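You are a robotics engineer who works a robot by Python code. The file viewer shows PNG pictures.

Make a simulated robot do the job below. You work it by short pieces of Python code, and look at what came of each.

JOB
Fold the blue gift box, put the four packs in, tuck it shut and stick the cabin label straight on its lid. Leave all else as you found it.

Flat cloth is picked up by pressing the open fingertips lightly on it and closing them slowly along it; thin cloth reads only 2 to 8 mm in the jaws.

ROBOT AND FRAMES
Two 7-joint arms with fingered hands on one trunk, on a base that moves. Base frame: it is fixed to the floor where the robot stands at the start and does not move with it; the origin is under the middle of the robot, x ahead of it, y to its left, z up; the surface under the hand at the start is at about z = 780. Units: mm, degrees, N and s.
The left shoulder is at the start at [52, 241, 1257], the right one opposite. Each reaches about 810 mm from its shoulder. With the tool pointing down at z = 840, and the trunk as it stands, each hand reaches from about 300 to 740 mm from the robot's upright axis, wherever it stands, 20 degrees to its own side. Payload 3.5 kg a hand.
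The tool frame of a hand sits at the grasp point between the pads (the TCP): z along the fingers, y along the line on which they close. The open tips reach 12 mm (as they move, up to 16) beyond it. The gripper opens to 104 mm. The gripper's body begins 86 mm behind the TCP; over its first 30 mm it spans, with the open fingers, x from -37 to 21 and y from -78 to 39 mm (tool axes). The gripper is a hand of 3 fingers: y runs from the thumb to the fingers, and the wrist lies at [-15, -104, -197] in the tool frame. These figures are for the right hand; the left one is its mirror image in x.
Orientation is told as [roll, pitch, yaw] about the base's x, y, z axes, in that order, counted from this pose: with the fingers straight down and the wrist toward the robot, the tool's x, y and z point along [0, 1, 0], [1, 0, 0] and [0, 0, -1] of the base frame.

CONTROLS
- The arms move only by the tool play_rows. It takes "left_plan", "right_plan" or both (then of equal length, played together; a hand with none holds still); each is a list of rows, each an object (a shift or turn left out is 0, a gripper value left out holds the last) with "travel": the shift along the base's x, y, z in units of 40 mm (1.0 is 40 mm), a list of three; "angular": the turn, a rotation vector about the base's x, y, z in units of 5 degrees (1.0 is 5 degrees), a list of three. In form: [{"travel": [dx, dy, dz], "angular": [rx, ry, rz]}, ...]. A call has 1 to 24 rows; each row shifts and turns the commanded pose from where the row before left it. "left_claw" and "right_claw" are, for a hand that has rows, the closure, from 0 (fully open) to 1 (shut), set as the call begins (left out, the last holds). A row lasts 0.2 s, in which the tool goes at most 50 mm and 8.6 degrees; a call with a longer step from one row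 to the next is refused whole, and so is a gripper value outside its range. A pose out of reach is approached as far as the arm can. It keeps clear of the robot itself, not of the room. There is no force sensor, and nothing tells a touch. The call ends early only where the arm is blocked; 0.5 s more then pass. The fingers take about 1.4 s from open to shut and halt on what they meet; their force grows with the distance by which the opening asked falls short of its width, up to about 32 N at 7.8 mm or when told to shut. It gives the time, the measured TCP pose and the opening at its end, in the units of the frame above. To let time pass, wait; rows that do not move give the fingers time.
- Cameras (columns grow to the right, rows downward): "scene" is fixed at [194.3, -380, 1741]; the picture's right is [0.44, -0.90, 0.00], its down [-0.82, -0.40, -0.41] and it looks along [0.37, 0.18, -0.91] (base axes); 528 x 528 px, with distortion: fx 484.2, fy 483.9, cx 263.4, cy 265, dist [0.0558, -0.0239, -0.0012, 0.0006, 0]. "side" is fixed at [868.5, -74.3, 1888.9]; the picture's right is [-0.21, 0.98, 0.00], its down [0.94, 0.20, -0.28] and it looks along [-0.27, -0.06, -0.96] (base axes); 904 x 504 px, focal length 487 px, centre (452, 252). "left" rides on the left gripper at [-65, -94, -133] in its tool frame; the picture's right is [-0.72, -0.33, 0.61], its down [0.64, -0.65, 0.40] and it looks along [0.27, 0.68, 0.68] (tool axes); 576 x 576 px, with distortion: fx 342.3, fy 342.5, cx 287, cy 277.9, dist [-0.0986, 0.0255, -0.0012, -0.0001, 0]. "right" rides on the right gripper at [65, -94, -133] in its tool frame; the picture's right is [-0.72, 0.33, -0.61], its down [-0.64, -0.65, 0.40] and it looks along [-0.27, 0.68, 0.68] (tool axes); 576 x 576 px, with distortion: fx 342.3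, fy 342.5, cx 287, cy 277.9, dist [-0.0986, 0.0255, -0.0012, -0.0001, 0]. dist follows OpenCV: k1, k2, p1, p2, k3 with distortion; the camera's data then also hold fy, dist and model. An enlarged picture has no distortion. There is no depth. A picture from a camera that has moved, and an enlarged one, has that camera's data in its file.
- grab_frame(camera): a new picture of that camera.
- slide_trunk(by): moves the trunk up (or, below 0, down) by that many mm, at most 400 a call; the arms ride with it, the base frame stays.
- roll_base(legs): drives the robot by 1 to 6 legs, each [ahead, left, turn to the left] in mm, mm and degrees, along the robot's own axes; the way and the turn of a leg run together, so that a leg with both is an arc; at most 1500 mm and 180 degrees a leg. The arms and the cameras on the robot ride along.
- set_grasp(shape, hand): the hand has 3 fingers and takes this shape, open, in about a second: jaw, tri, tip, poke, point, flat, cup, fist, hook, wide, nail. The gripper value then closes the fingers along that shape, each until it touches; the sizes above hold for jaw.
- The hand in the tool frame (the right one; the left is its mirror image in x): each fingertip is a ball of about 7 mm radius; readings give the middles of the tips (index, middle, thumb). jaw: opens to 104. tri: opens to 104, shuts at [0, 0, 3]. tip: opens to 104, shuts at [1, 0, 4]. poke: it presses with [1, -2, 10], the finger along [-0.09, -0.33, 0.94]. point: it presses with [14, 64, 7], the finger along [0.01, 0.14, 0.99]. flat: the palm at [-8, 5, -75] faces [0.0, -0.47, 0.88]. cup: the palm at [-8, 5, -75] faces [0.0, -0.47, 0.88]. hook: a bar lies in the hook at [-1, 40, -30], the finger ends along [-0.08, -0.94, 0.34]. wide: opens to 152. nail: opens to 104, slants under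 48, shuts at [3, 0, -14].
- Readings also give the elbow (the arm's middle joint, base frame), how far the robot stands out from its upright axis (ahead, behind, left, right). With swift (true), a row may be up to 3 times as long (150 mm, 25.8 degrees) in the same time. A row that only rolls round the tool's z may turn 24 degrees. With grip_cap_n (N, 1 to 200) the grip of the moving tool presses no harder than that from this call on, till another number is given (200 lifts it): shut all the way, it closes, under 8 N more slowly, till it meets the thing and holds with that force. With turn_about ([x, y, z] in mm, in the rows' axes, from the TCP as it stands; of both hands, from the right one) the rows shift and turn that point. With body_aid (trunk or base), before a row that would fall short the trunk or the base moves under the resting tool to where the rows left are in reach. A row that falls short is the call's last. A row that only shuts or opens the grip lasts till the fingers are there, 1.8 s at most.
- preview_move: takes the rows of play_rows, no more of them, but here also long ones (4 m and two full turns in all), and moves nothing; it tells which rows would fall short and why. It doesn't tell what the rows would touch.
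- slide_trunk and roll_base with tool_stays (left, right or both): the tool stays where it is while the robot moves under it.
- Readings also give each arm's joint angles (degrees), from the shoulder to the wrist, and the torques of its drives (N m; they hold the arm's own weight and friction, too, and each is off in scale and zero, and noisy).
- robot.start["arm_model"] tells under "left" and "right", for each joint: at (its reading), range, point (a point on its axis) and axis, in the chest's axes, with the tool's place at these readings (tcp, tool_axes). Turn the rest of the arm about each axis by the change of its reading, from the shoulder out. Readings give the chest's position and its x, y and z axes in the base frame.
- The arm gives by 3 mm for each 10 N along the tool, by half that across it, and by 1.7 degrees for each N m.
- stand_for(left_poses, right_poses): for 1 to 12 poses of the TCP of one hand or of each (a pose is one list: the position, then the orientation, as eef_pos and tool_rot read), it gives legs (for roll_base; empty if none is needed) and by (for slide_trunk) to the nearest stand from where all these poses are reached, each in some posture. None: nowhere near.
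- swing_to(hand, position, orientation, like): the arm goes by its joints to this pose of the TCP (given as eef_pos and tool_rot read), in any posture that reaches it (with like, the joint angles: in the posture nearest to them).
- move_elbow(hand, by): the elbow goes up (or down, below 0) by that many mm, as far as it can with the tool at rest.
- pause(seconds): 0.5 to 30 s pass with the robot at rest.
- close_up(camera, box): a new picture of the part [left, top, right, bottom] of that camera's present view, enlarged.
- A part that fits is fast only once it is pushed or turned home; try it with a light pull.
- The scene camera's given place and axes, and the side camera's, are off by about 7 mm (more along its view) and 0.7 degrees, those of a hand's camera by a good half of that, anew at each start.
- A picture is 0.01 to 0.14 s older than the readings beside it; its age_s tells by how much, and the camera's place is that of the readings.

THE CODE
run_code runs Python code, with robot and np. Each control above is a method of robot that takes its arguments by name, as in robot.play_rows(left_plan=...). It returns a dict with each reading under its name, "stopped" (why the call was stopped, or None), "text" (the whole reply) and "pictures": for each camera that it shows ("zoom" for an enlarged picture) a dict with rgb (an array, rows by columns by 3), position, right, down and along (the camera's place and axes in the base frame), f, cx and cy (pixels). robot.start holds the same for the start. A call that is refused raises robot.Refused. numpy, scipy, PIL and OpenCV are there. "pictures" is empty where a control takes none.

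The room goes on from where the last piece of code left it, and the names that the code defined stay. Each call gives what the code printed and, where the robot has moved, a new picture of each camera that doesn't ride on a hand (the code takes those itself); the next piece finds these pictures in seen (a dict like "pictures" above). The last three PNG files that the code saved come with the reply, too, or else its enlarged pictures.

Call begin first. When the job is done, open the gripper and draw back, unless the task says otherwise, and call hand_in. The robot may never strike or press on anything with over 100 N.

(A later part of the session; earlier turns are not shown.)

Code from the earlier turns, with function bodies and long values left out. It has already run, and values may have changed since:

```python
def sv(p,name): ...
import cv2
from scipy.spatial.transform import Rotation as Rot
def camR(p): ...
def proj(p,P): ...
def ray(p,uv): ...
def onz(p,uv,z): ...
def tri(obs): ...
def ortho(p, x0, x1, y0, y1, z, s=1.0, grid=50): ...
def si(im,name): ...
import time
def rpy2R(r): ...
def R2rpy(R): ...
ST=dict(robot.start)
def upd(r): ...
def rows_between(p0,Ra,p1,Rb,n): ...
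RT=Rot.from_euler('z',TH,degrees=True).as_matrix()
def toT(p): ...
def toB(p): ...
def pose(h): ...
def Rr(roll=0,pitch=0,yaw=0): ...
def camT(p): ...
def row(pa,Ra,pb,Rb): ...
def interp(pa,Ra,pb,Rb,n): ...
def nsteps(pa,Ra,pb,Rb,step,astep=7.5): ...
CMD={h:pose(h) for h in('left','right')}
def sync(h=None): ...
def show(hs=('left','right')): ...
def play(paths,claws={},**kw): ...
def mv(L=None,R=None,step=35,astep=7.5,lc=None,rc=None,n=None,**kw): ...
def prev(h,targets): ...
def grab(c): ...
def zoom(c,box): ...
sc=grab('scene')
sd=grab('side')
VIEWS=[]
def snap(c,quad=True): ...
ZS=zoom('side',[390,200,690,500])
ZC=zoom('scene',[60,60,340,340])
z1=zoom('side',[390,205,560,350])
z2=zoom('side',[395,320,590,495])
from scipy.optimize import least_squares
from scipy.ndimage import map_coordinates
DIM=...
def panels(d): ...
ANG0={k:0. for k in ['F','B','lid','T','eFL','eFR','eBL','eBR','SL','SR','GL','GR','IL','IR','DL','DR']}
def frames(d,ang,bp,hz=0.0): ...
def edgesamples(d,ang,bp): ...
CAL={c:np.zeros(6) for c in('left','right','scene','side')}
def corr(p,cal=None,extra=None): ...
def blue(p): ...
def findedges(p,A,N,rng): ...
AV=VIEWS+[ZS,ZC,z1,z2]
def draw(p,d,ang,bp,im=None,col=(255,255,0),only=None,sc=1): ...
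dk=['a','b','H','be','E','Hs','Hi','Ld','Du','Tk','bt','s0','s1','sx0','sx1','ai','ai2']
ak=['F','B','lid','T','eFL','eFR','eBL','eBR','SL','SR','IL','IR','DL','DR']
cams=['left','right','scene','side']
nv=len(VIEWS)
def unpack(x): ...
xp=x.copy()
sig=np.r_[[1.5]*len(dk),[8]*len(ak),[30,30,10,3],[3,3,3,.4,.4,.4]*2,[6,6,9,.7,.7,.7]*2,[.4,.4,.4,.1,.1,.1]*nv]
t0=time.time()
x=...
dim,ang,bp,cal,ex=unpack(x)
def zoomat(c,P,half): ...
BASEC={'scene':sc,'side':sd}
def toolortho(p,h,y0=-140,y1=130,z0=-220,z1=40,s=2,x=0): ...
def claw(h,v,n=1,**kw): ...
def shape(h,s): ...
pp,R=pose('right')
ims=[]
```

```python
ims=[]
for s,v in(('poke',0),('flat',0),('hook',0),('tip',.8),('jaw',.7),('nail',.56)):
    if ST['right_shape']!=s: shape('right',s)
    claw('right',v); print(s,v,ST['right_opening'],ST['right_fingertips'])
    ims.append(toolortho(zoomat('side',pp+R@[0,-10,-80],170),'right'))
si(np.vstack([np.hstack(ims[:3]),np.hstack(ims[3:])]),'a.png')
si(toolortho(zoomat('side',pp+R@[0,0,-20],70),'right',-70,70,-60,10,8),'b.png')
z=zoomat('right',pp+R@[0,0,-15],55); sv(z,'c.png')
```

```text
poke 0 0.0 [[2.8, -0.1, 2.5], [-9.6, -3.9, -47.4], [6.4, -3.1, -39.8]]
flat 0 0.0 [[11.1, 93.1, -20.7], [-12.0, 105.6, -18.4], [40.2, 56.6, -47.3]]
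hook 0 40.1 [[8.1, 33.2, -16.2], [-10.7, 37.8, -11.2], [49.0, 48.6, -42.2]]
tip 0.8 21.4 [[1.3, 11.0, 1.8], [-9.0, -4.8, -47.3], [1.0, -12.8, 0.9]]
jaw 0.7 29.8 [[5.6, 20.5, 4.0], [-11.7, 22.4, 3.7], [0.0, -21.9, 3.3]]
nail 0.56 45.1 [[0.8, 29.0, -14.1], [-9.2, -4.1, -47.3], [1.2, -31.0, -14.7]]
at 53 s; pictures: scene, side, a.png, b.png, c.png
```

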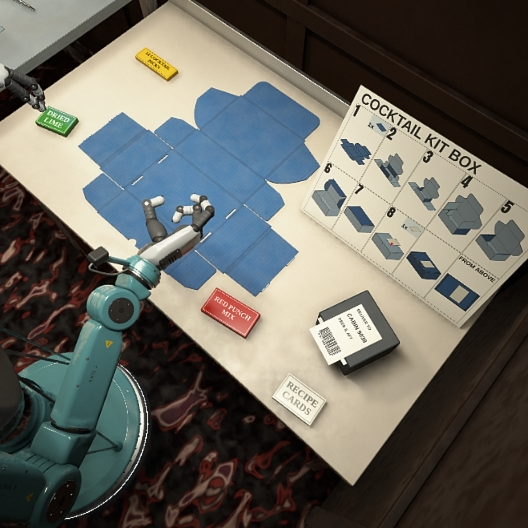

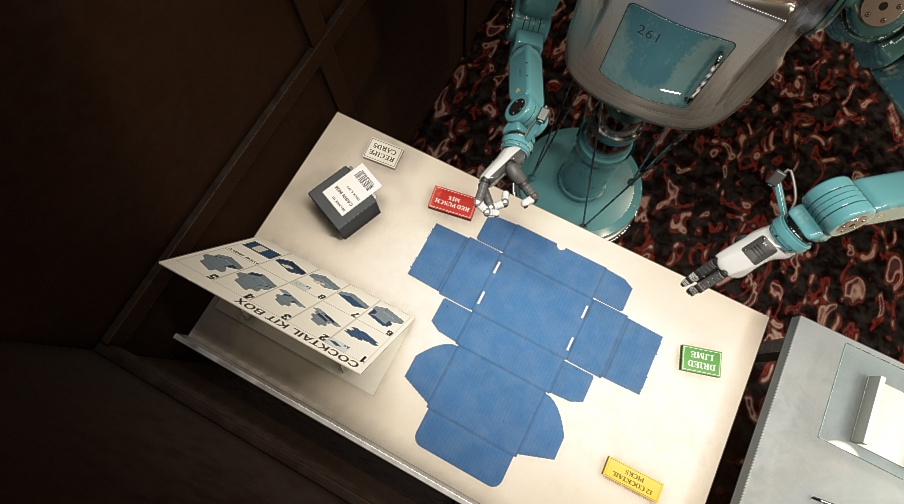

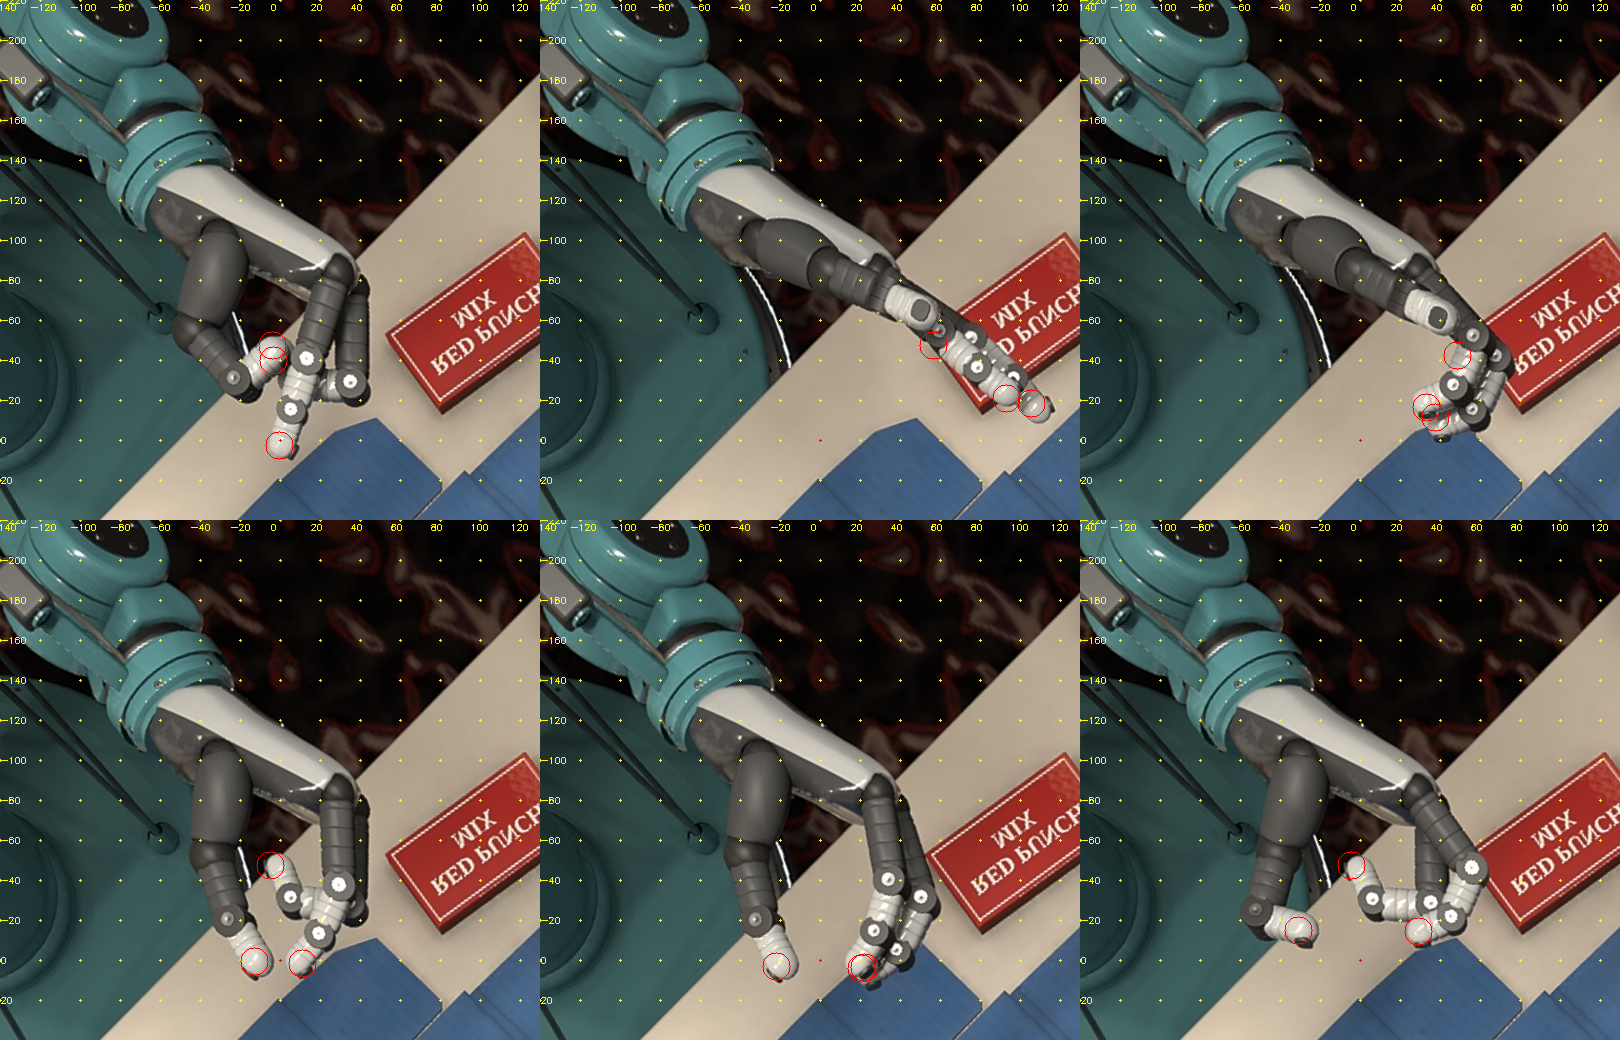

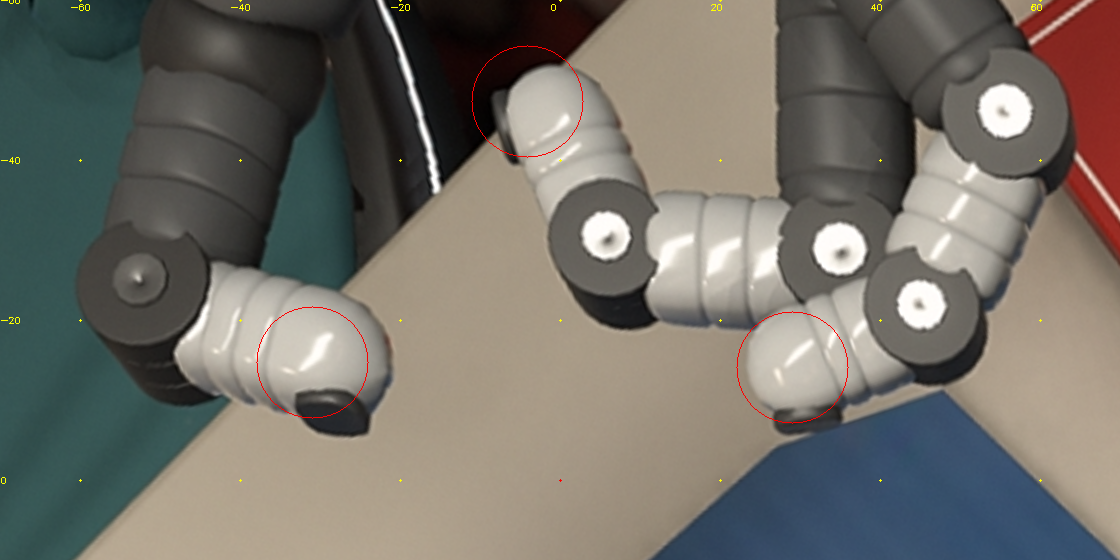

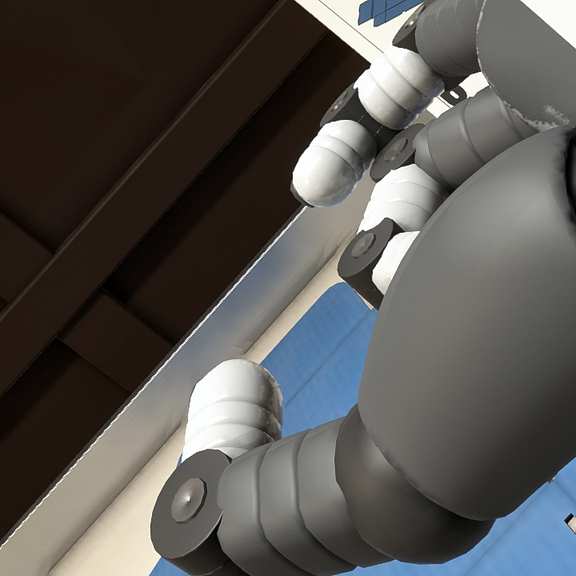

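```python
AM=robot.start['arm_model']
def chest():
    return toT(ST['chest position']), RT.T@np.array(ST['chest axes']).T
def rotax(ax,th):
    K=np.array([[0,-ax[2],ax[1]],[ax[2],0,-ax[0]],[-ax[1],ax[0],0]]); return np.eye(3)+np.sin(th)*K+(1-np.cos(th))*K@K
def fk(h,q,ch=None):
    m=AM[h]; c,Rc=ch or chest(); R=Rc.copy(); t=c.copy(); pts=[];axs=[]
    for i in range(7):
        ax=np.array(m['axis'][i]); ax=ax/np.linalg.norm(ax); p=np.array(m['point'][i]); pts.append(R@p+t); axs.append(R@ax)
        Ri=rotax(ax,np.radians(q[i]-m['at'][i])); t=t+R@(p-Ri@p); R=R@Ri
    return R@np.array(m['tcp'])+t,R@np.array(m['tool_axes']).T,np.array(pts),np.array(axs)
def ik(h,p,R,q0=None,ch=None,it=60):
    q=np.array(q0 if q0 is not None else ST[h+'_joint angles'],float); rg=np.array(AM[h]['range']); mid=rg.mean(1); sp=(rg[:,1]-rg[:,0])/2
    for k in range(it):
        pp,RR,pts,axs=fk(h,q,ch); e=np.r_[(np.array(p)-pp)/200,Rot.from_matrix(R@RR.T).as_rotvec()]
        J=np.r_[np.cross(axs,pp-pts).T/200,axs.T]; Ji=J.T@np.linalg.inv(J@J.T+1e-3*np.eye(6))
        u=(q-mid)/sp; dq=Ji@e+(np.eye(7)-Ji@J)@(-0.3*u**7)*(k<it-8)
        dq=dq/max(1,abs(dq).max()/.25); q=np.clip(q+np.degrees(dq),rg[:,0],rg[:,1])
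        if k>10 and np.linalg.norm(e)<1e-3 and abs(u).max()<.85: break
    return q,np.linalg.norm(e[:3])*200,np.degrees(np.linalg.norm(e[3:])),pts
for h in('left','right'):
    a=fk(h,ST[h+'_joint angles']); print(a[0]-pose(h)[0],a[2].round(0))
mv(R=([460,-230,1080],Rr(0,0,20)),L=([470,230,1080],Rr(0,0,-25)),step=25)
r=upd(robot.roll_base(legs=[[80,0,0]])); sync()
r=upd(robot.slide_trunk(by=-80)); sync(); print(r['text']); show(); print(chest())
```

```text
[0.87124368 0.05615228 1.5651032 ] [[  50.  174. 1257.]
 [  50.  241. 1257.]
 [  76.  325. 1234.]
 [ 165.  511. 1180.]
 [ 243.  459. 1185.]
 [ 362.  314. 1207.]
 [ 390.  298. 1162.]]
[-0.08353645 -0.0333499   0.35829283] [[  50. -173. 1257.]
 [  51. -240. 1257.]
 [  44. -259. 1169.]
 [  54. -293.  959.]
 [ 142. -260.  955.]
 [ 309. -187. 1006.]
 [ 363. -179. 1006.]]
time_s: 59.0
left_eef_pos: [646.8, 300.8, 1002.4]
left_tool_rot: [0.1, 0.0, -39.8]
left_opening: 103.9
left_shape: jaw
left_fingertips: [[-6.4, 56.9, 3.1], [10.7, 58.9, 4.8], [0.1, -59.2, 1.8]]
left_joint angles: [58.7, 57.4, -36.6, 126.5, 64.1, -84.3, 29.2]
left_joint torques: [9.02, 1.92, 5.52, 1.15, -0.24, 0.4, 0.04]
left_elbow: [473.6, 609.3, 1077.6]
right_eef_pos: [520.6, -143.7, 1001.9]
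right_tool_rot: [0.4, 0.3, 5.0]
right_opening: 45.2
right_shape: nail
right_fingertips: [[0.9, 29.5, -14.0], [-9.2, -4.1, -47.3], [1.2, -31.0, -14.7]]
right_joint angles: [61.6, 60.0, -41.1, 129.4, 62.8, -84.0, 37.5]
right_joint torques: [8.7, 2.89, 4.91, -0.09, -0.56, 0.45, 0.04]
right_elbow: [220.0, -334.7, 1095.3]
trunk travel left (down, up): [-273.0, 481.0]
robot x, y, heading: [130.2, 197.8, -15.1]
stands out: [547.0, 240.0, 561.0, 567.0]
chest position: [185.0, 183.6, 1177.9]
chest axes: [[0.9556, -0.2538, -0.1499], [0.2567, 0.9665, 0.0], [0.1448, -0.0384, 0.9887]]
left p [ 546.3  232.7 1002.4] rpy [  0.1   0.  -24.8] err [0. 0. 0.] open 103.9 q [58.7, 57.4, -36.6, 126.5, 64.1, -84.3, 29.2] el [ 299.  486. 1078.]
right p [ 539.4 -229.3 1001.9] rpy [ 0.4  0.3 20. ] err [0. 0. 0.] open 45.2 q [61.6, 60.0, -41.1, 129.4, 62.8, -84.0, 37.5] el [ 299. -492. 1095.]
(array([ 1.30551330e+02, -1.12113411e-02,  1.17790000e+03]), array([[ 9.88726993e-01, -2.19544748e-03,  1.49804711e-01],
       [ 2.17550479e-03,  1.00000616e+00,  3.85446001e-04],
       [-1.49900000e-01,  0.00000000e+00,  9.88700000e-01]]))
at 59 s; pictures: scene, side
```

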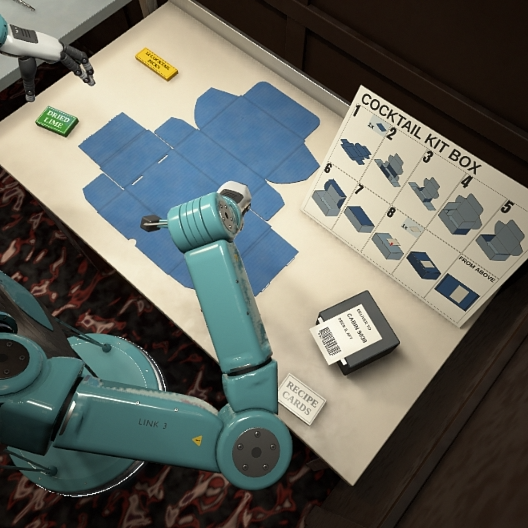

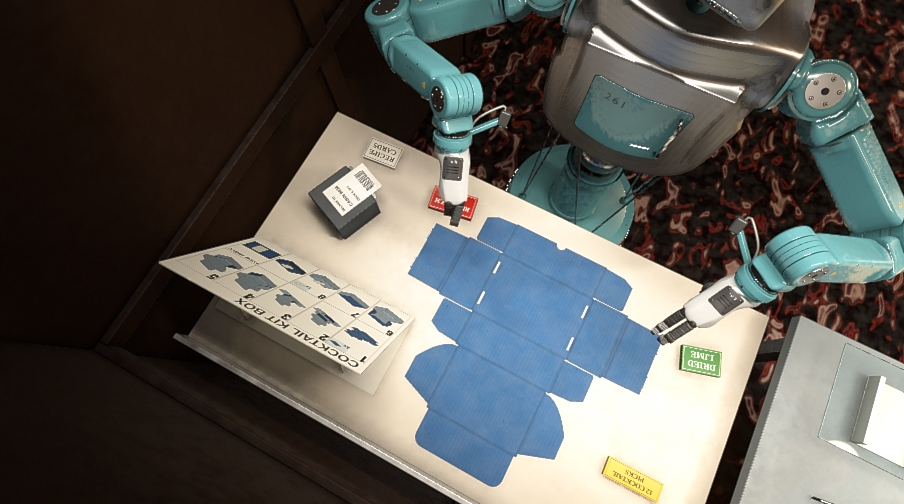

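```python
def tips(h):
    p,R=pose(h); return np.array(ST[h+'_fingertips'])@R.T+p
def fix(h,tg=None):
    # make the commanded pose such that the measured one is the wanted one (free air only)
    pass
mv(L=([610,55,850],Rr(0,0,-70)),lc=0.4,step=25); show(['left'])
mv(L=([610,55,803],None),step=15); show(['left'])
for z in(800,798,796,795,794,793,792,791):
    mv(L=([610,55,z],None)); print(z,pose('left')[0].round(1),R2rpy(pose('left')[1]).round(1),tips('left')[:,2].round(1),ST['left_fingertips'],ST['left_joint torques'])
```

```text
left p [612.6  56.  850. ] rpy [ -0.1   0.4 -70.2] err [2.6 1.  0. ] open 63.1 q [60.3, 24.0, -55.3, 85.2, 68.5, -67.5, -25.2] el [ 382.  345. 1012.]
left p [611.3  54.8 800.6] rpy [ -0.1   0.4 -70.1] err [ 1.3 -0.2 -2.4] open 63.1 q [56.5, 22.4, -56.4, 79.9, 67.0, -62.3, -29.8] el [373. 334. 991.]
800 [611.2  54.9 798.4] [  0.    0.4 -70.1] [794.4 794.6 795.5] [[-6.2, 38.9, 3.7], [11.1, 37.9, 3.5], [-0.4, -38.8, 3.2]] [12.41, -1.98, 5.09, 3.69, 0.48, 0.29, 0.03]
798 [611.1  54.3 796.6] [ -0.1   0.4 -70.2] [792.6 792.8 793.7] [[-6.2, 38.9, 3.7], [11.1, 37.9, 3.5], [-0.4, -38.8, 3.2]] [12.31, -2.12, 5.2, 3.7, 0.39, 0.31, 0.04]
796 [612.   55.  795.4] [  0.    0.3 -70.2] [791.5 791.7 792.4] [[-6.2, 38.9, 3.7], [11.1, 37.9, 3.5], [-0.4, -38.8, 3.2]] [11.55, -1.72, 4.88, 3.49, 0.37, 0.19, 0.02]
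795 [612.1  54.9 795.3] [  0.    0.3 -70.2] [791.4 791.6 792.3] [[-6.2, 38.9, 3.7], [11.1, 37.9, 3.5], [-0.4, -38.8, 3.2]] [11.53, -1.59, 4.72, 3.15, 0.31, 0.14, -0.01]
794 [612.1  54.7 795. ] [ -0.    0.2 -70.2] [791.2 791.4 791.9] [[-6.2, 38.9, 3.7], [11.1, 37.9, 3.5], [-0.4, -38.8, 3.2]] [10.7, -1.48, 4.12, 2.57, 0.2, -0.06, 0.02]
793 [612.   54.8 794.9] [  0.1   0.  -70.1] [791.  791.4 791.7] [[-6.2, 38.8, 3.9], [11.1, 37.9, 3.5], [-0.4, -38.8, 3.2]] [10.14, -1.36, 3.19, 2.35, 0.11, -0.41, 0.05]
792 [611.1  54.2 794.7] [  0.1  -0.3 -70.1] [791.  791.7 792.7] [[-6.2, 38.8, 3.9], [10.5, 38.0, 3.2], [-0.1, -38.9, 1.8]] [9.43, -0.38, 3.17, 2.35, 0.03, -0.3, -0.05]
791 [611.2  54.  794.7] [  0.2  -0.4 -70. ] [790.7 790.8 792.6] [[-6.0, 38.1, 4.2], [10.7, 37.8, 4.2], [-0.1, -38.9, 1.8]] [8.57, -0.29, 2.34, 1.94, -0.11, -0.61, 0.02]
at 67 s; pictures: scene, side
```

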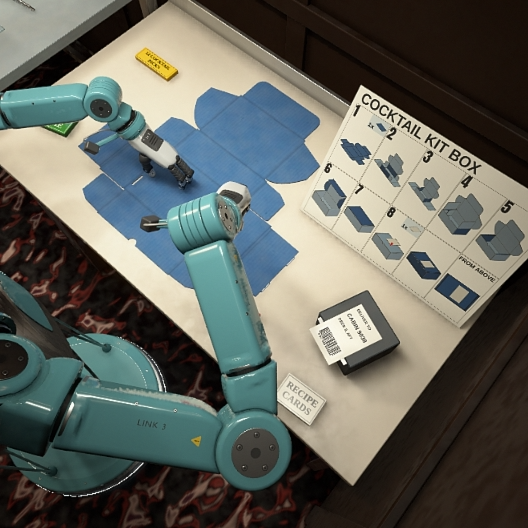

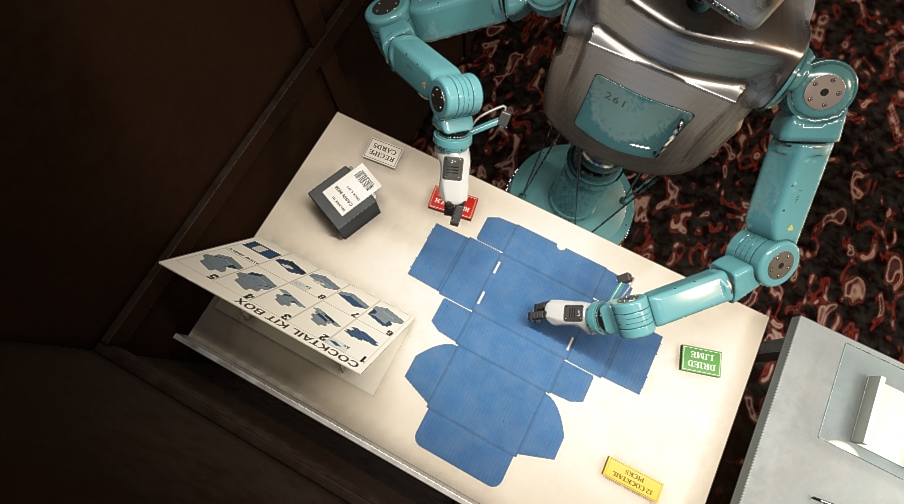

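```python
def wrench(h,tau0):
    pp,RR,pts,axs=fk(h,ST[h+'_joint angles']); J=np.cross(axs,pp-pts)/1000
    d=np.array(ST[h+'_joint torques'])-np.array(tau0)
    w=np.array([1,1,1,1,2,2,2.]); return -np.linalg.lstsq(J*w[:,None],d*w,rcond=None)[0]
def tau(h): return list(ST[h+'_joint torques'])
def at(P,R,off): return (np.array(P,float)-R@np.array(off,float),R)
print('F left',wrench('left',[12.31,-2.12,5.2,3.7,0.39,0.31,0.04]))
THN=np.array([1.2,-31,-14.7])
Rn=Rr(0,-5,0)
tg=at([432,-70,830],Rn,THN); print(prev('right',[tg]))
mv(R=tg,step=25); show()
mv(R=at([432,-70,797],Rn,THN),step=10); t0=tau('right')
for z in(794,792,791,790,789,788):
    mv(R=at([432,-70,z],Rn,THN)); print(z,tips('right').round(1).tolist(),wrench('right',t0).round(1))
sv(zoomat('right',[445,-70,790],60),'a.png')
```

```text
F left [ 1.18845002 -1.43322825  7.37532753]
every row is in reach
right fingertips at the last pose, as now bent (base frame): [[517.0, 21.0, 833.0], [479.0, 21.0, 863.0], [458.0, 37.0, 829.0]]
left p [611.3  54.7 794.7] rpy [  0.1  -0.2 -70. ] err [ 1.3 -0.3  3.7] open 61.0 q [55.5, 22.4, -56.3, 79.3, 66.9, -60.9, -30.9] el [371. 334. 990.]
right p [461.3 -72.3 817.3] rpy [-0.2 -5.   0.1] err [-2.8 -1.1 -0.8] open 45.2 q [39.3, 27.8, -72.9, 130.2, -3.1, -100.5, 74.3] el [ 300. -355.  939.]
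794 [[491.6, -71.8, 796.6], [455.2, -81.9, 826.9], [431.3, -71.6, 792.0]] [ 1.1  0.9 -0.3]
792 [[492.1, -70.6, 795.8], [455.8, -80.7, 826.1], [431.8, -70.5, 791.2]] [ 0.3 -0.3  0.7]
791 [[492.2, -69.9, 794.9], [455.9, -80.0, 825.2], [431.9, -69.8, 790.3]] [-0.3 -0.6  0.7]
790 [[492.5, -71.4, 794.1], [456.2, -81.5, 824.4], [432.2, -71.3, 789.5]] [0.7 0.8 0.2]
789 [[491.8, -70.3, 792.8], [455.5, -80.4, 823.1], [431.5, -70.2, 788.2]] [0.  0.1 1.1]
788 [[491.8, -70.4, 792.7], [455.5, -80.5, 823.0], [431.5, -70.3, 788.1]] [ 0.6  0.8 -0.2]
at 74 s; pictures: scene, side, a.png
```

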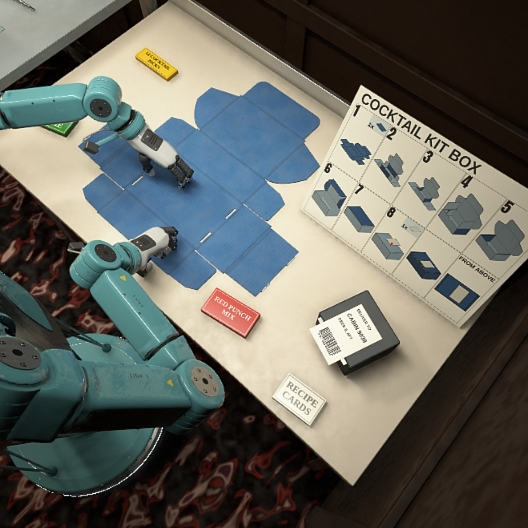

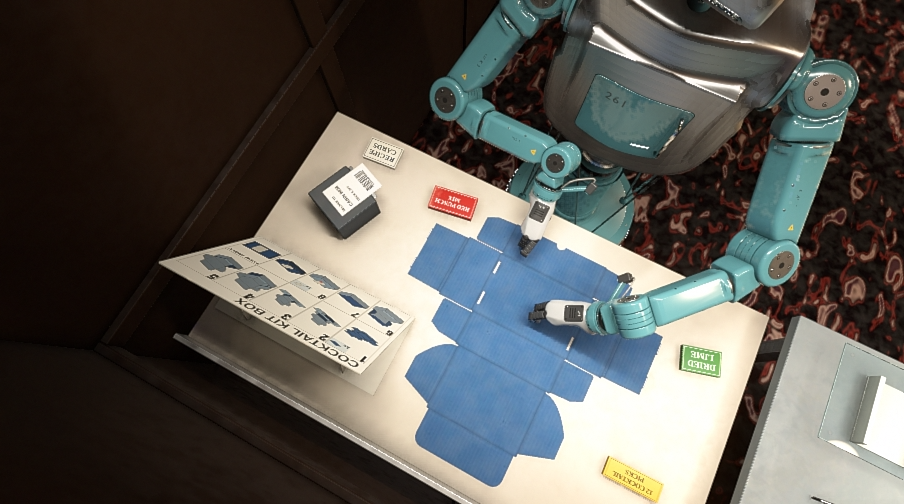

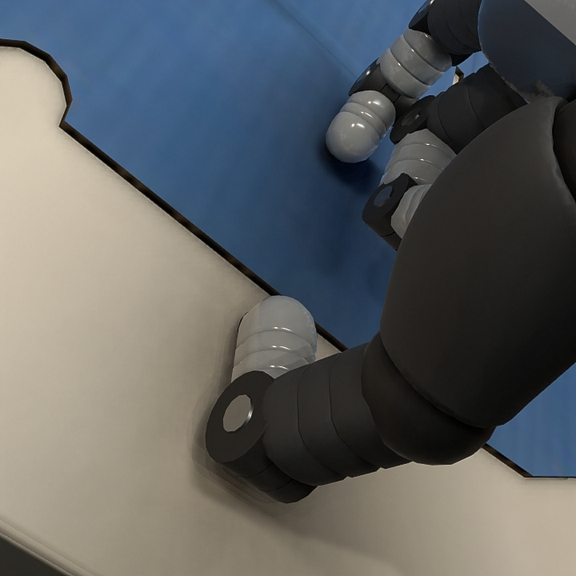

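```python
Rn=Rr(0,-8,0)
mv(R=at([432,-70,792],Rn,THN)); t0=tau('right')
for z in(789,788,787,786,785):
    mv(R=at([432,-70,z],Rn,THN)); print(z,tips('right').round(1).tolist(),wrench('right',t0).round(1),ST['right_fingertips'][2])
    if wrench('right',t0)[2]>3: break
sv(zoomat('right',[445,-70,790],60),'a.png')
```

```text
789 [[492.2, -70.5, 796.2], [454.4, -80.7, 824.6], [432.1, -70.3, 788.7]] [0.6 0.4 0.4] [1.2, -31.0, -14.7]
788 [[492.4, -69.9, 795.8], [454.6, -80.1, 824.2], [432.4, -69.7, 788.3]] [-1.1 -1.2  4.6] [1.2, -31.0, -14.7]
at 77 s; pictures: scene, side, a.png
```

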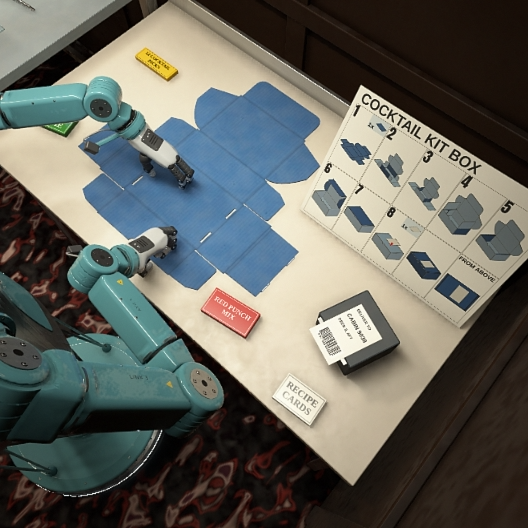

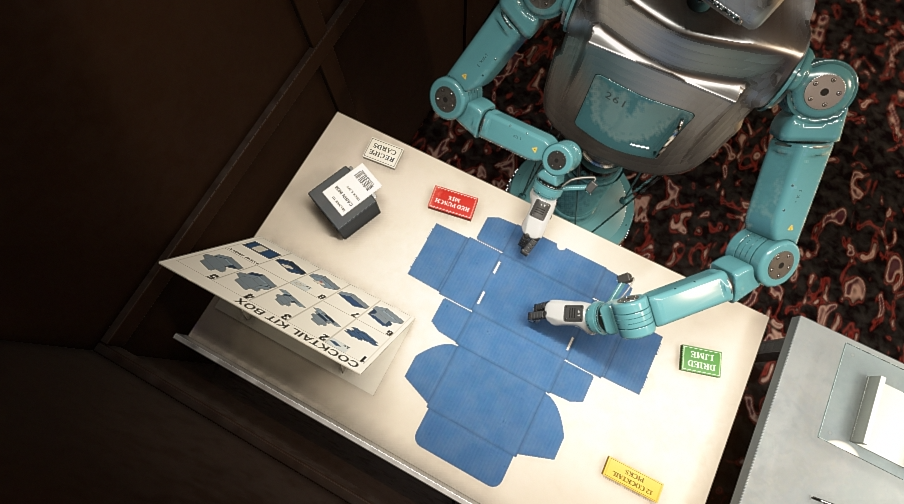

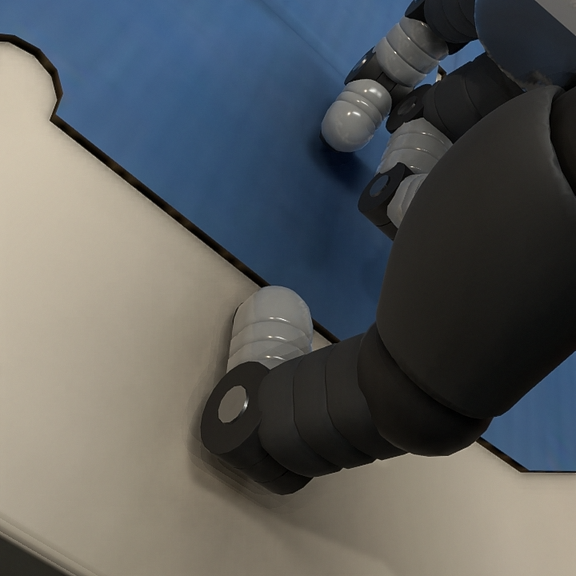

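```python
ims=[]
for x in(436,439,442,445,448):
    mv(R=at([x,-70,787.7],Rn,THN)); w=wrench('right',t0); print(x,tips('right').round(1).tolist(),w.round(1),ST['right_fingertips'][2],ST['right_opening'])
    ims.append(zoomat('right',[455,-70,790],50)['rgb'])
    if abs(w[0])>10: break
si(np.hstack(ims[-3:]).astype('uint8'),'a.png')
si(draw(zoom('side',[390,200,690,500]),dim,ang,bp),'b.png')
```

```text
436 [[496.9, -71.1, 794.5], [459.3, -81.5, 823.1], [436.8, -71.1, 787.3]] [-1.3  0.2  4.2] [1.2, -31.0, -14.7] 44.8
439 [[499.9, -70.4, 795.1], [462.4, -80.9, 823.7], [439.8, -70.5, 788.0]] [-3.2  0.   4.4] [1.2, -31.0, -14.7] 45.6
442 [[500.5, -70.2, 795.6], [463.0, -80.5, 824.4], [438.7, -69.5, 788.4]] [-6.4 -1.1  5.6] [1.8, -32.7, -14.7] 46.2
445 [[503.6, -70.2, 795.8], [466.1, -80.5, 824.6], [443.3, -70.5, 788.3]] [-6.4 -1.1  4.6] [0.8, -31.3, -14.2] 46.7
448 [[505.9, -72.4, 793.8], [468.3, -82.6, 822.6], [446.5, -71.8, 787.5]] [-7.4 -1.8  4.9] [1.7, -30.2, -15.3] 44.3
at 80 s; pictures: scene, side, a.png, b.png
```

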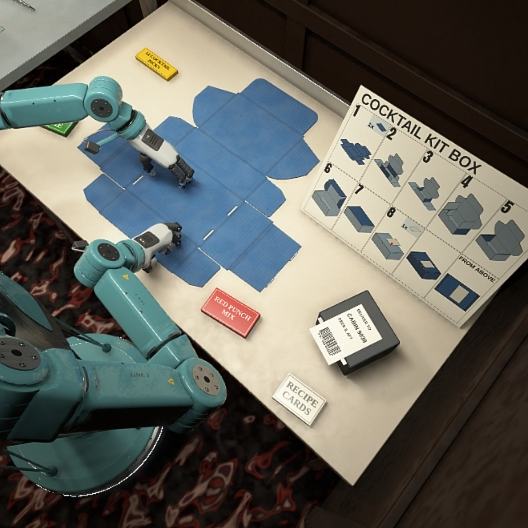

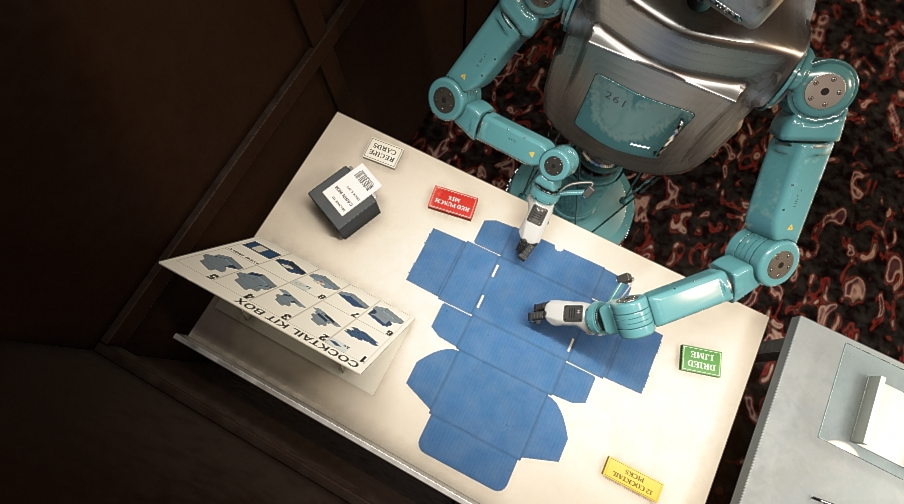

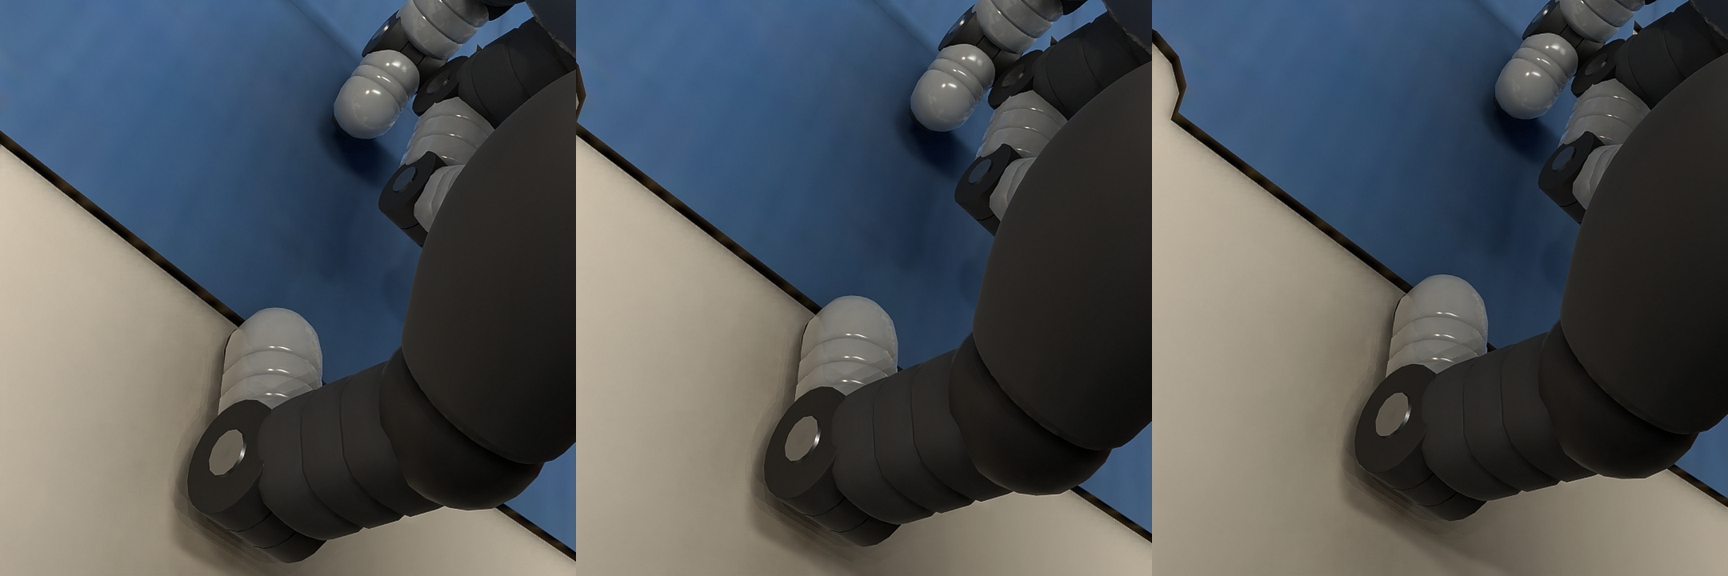

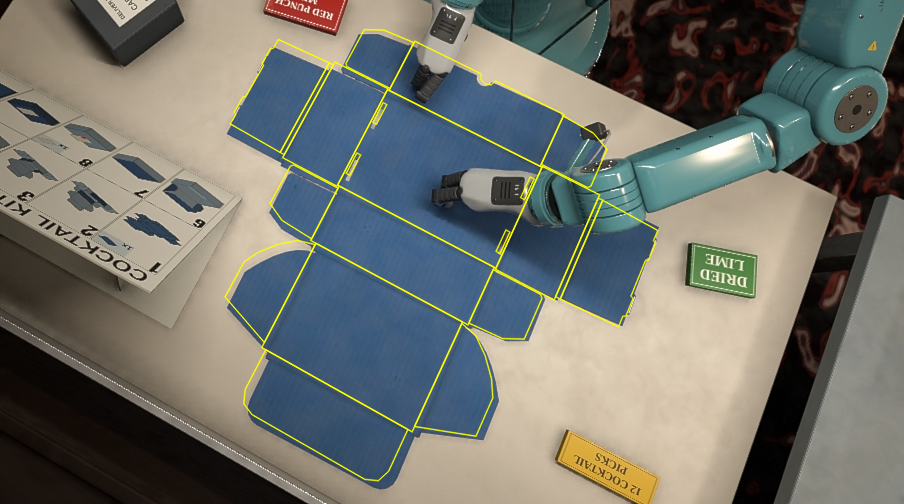

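```python
ims=[]
for x,z in((449,790),(450,793),(451,798)):
    mv(R=at([x,-70,z],Rn,THN)); w=wrench('right',t0); print(x,tips('right').round(1).tolist(),w.round(1),ST['right_fingertips'][2],ST['right_opening'])
    ims.append(zoomat('right',[455,-70,790],60)['rgb'])
si(np.hstack(ims[-3:]).astype('uint8'),'a.png')
```

```text
449 [[507.7, -71.1, 794.4], [470.1, -81.3, 823.1], [448.3, -70.5, 788.0]] [-5.2 -1.2  1.6] [1.7, -30.2, -15.3] 43.6
450 [[508.6, -73.1, 797.8], [470.9, -83.3, 826.3], [449.2, -73.0, 789.5]] [-3.9 -1.5 -0. ] [1.2, -30.5, -13.7] 43.8
451 [[510.3, -71.5, 801.5], [472.5, -81.7, 830.0], [450.9, -71.3, 793.2]] [-3.7 -1.  -0.8] [1.2, -30.5, -13.7] 45.1
at 82 s; pictures: scene, side, a.png
```

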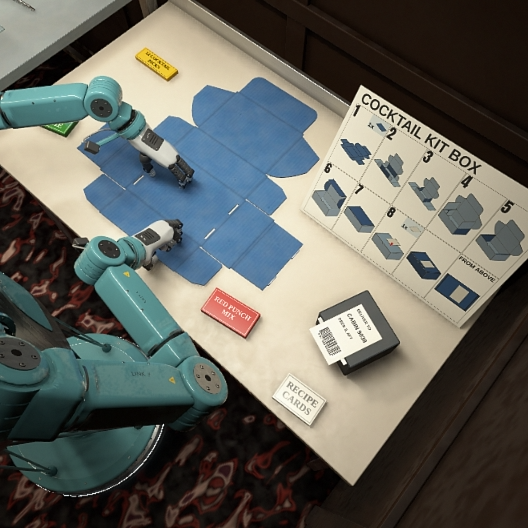

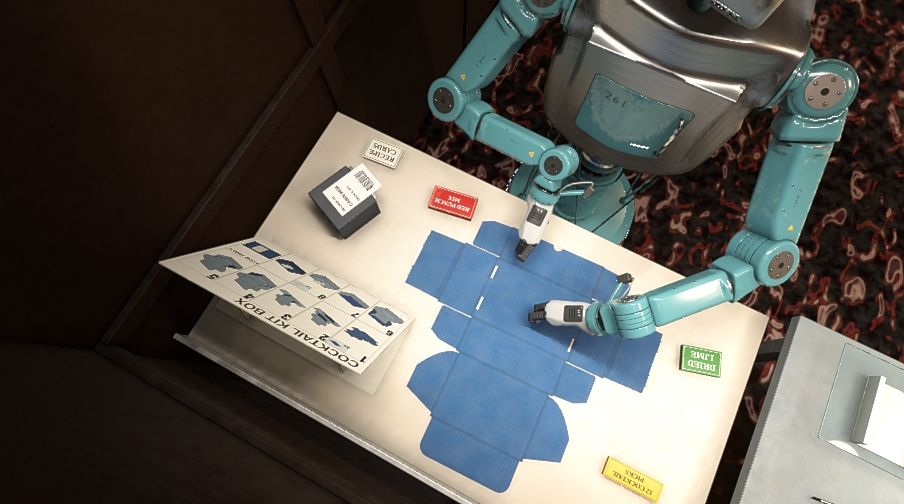

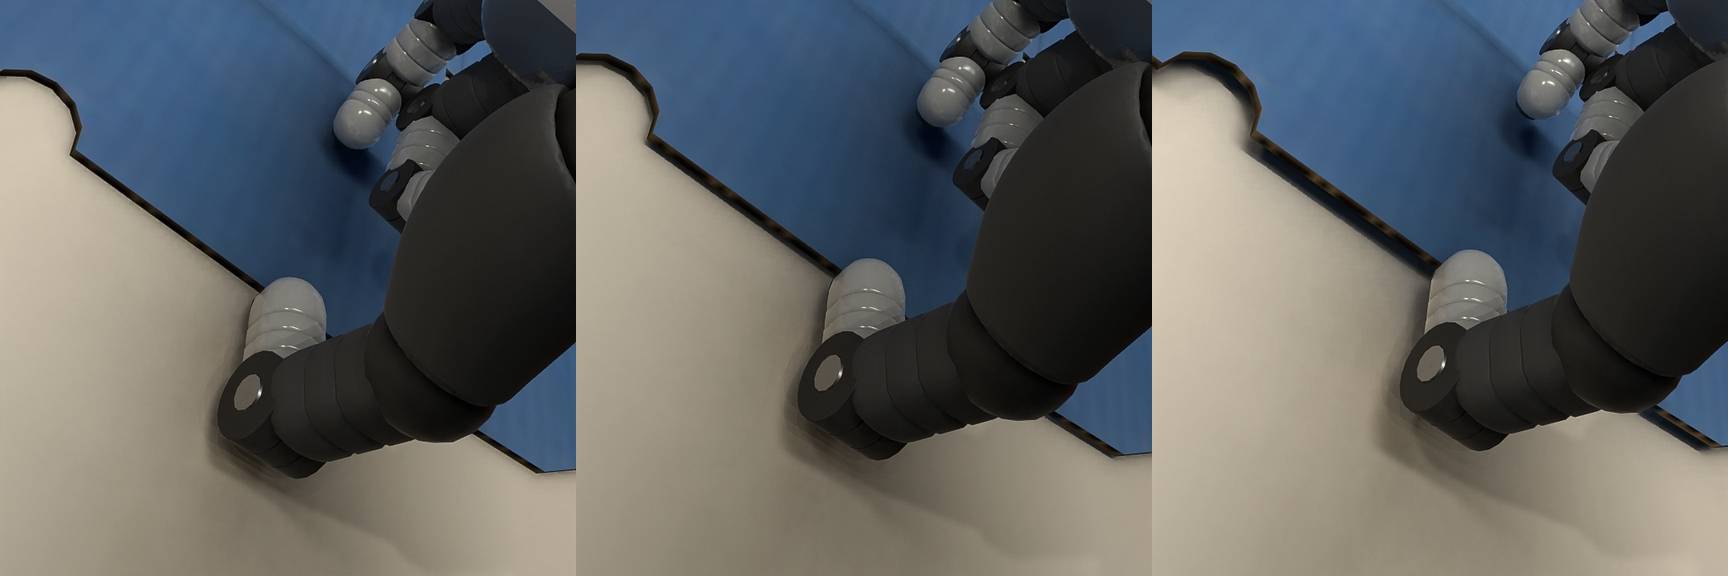

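```python
NOFF=THN+Rn.T@np.array([4.5,0,-5])
hx,hz=536.6,782.5
def arcF(th,r,pit): return at([hx-r*np.cos(np.radians(th)),-70,hz+r*np.sin(np.radians(th))],Rr(0,pit,0),NOFF)
ims=[]
for seg in([9,12,15],[19,23,27],[32,37,42]):
    play({'right':[arcF(th,81.0,-8+(th-7)*.5) for th in seg]})
    w=wrench('right',t0); print(seg,tips('right').round(1).tolist(),w.round(1),ST['right_fingertips'][2],ST['right_opening'])
    ims.append(grab('right')['rgb'])
si(np.hstack(ims[-3:]).astype('uint8'),'a.png')
```

```text
[9, 12, 15] [[514.4, -70.1, 810.7], [478.5, -80.2, 841.6], [454.6, -70.2, 807.9]] [-0.5  0.  -0.1] [0.8, -30.3, -15.4] 44.6
[19, 23, 27] [[521.8, -70.4, 821.0], [489.4, -80.5, 855.4], [462.0, -70.4, 824.1]] [-1.2 -0.3 -0.5] [1.0, -30.4, -15.0] 45.1
[32, 37, 42] [[535.7, -70.9, 830.7], [508.0, -81.0, 869.1], [476.7, -70.8, 841.6]] [-1.4  0.5 -2.5] [1.0, -30.4, -15.0] 45.1
at 85 s; pictures: scene, side, a.png
```

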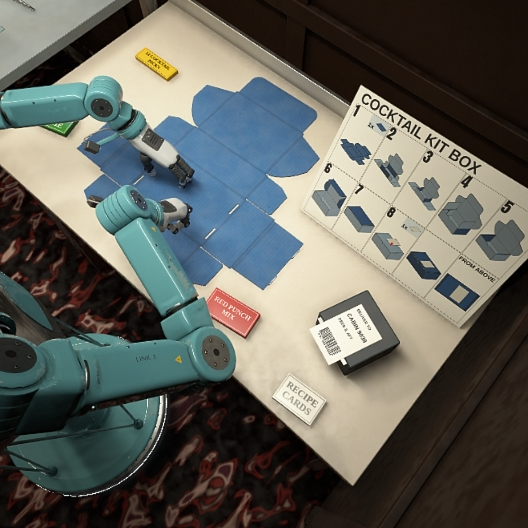

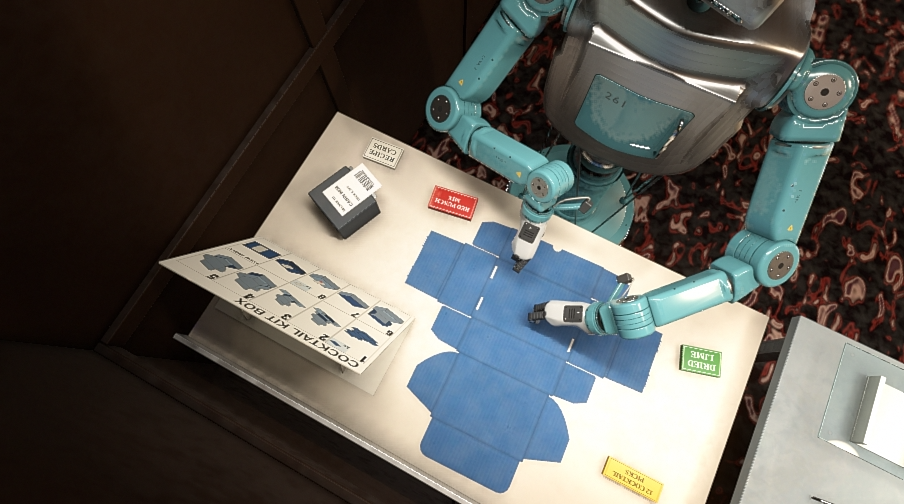

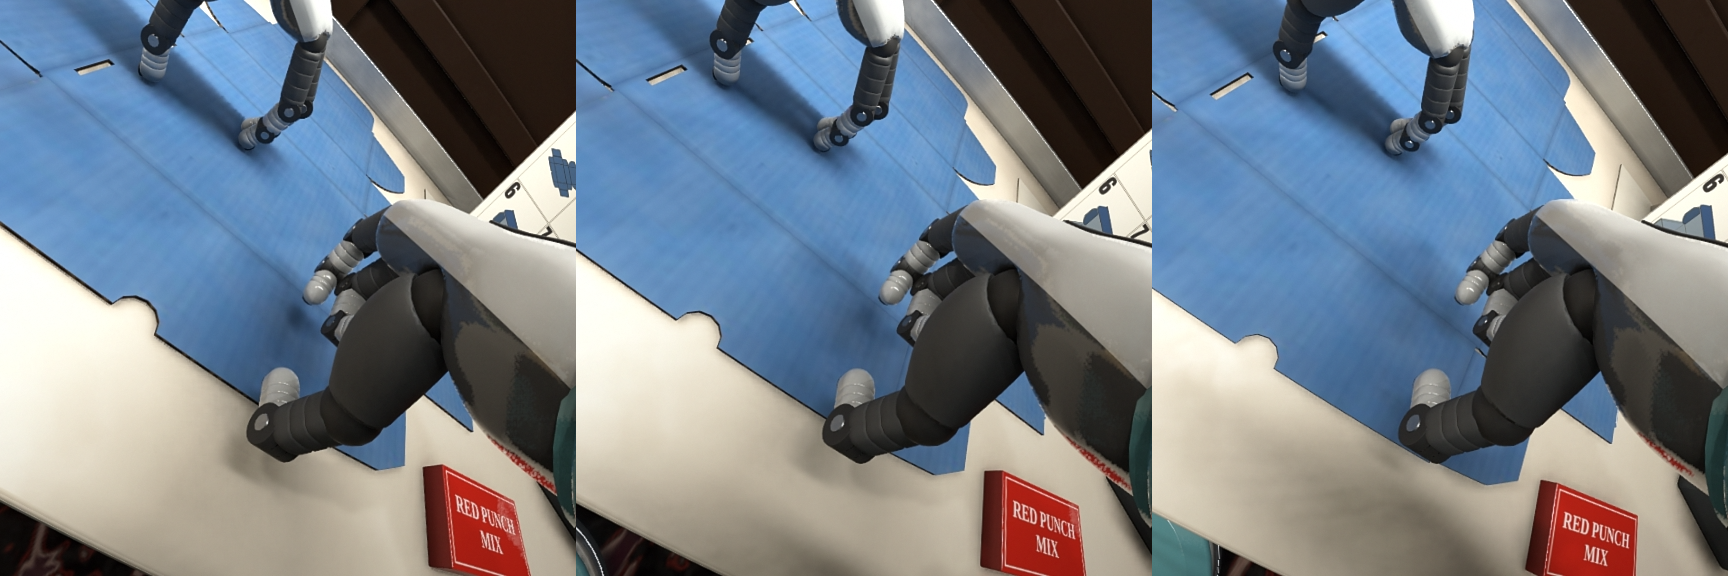

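```python
def fitflat(views,keys=(),rngs=(10,4,2),verbose=True):
    global bp,ang
    x=np.r_[bp[0],bp[1],bp[3],[ang[k] for k in keys]]
    def un(x):
        a=dict(ang); a.update({k:x[3+i] for i,k in enumerate(keys)}); return a,np.array([x[0],x[1],bp[2],x[2]])
    for rng in rngs:
        a,b=un(x); A,N=edgesamples(dim,a,b); OB=[]
        for p in views:
            o=findedges(p,A,N,rng)
            if o: OB.append((corr(p),np.array([a[0] for a in o]),np.array([a[1] for a in o]),np.array([a[2] for a in o])))
        x0=x.copy()
        def res(x):
            a,b=un(x); A,N=edgesamples(dim,a,b)
            return np.concatenate([((proj(q,A[ii])-uv)*n).sum(1) for q,ii,uv,n in OB]+[(x-x0)*.02])
        s=least_squares(res,x,loss='cauchy',f_scale=rng/4,max_nfev=15); x=s.x
    ang,bp=un(x)
    if verbose: print('bp',bp.round(1),{k:round(float(ang[k]),1) for k in keys},'n',len(s.fun),'med',np.median(abs(s.fun)).round(2))
def zs(box=[380,190,700,500]): return zoom('side',box)
def zc(box=[60,50,350,340]): return zoom('scene',box)
mv(R=at([440,-70,860],Rr(0,-8,0),THN))
V=[zs(),zc(),grab('right'),grab('left')]
bp[3]=1; bp[0]=610
fitflat(V,['F'])
si(draw(V[0],dim,ang,bp),'a.png'); si(np.hstack([draw(V[2],dim,ang,bp),draw(V[3],dim,ang,bp)]),'b.png')
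```

```text
bp [613.8   0.  783.7   2.2] {'F': 0.1} n 480 med 0.3
at 86 s; pictures: scene, side, a.png, b.png
```

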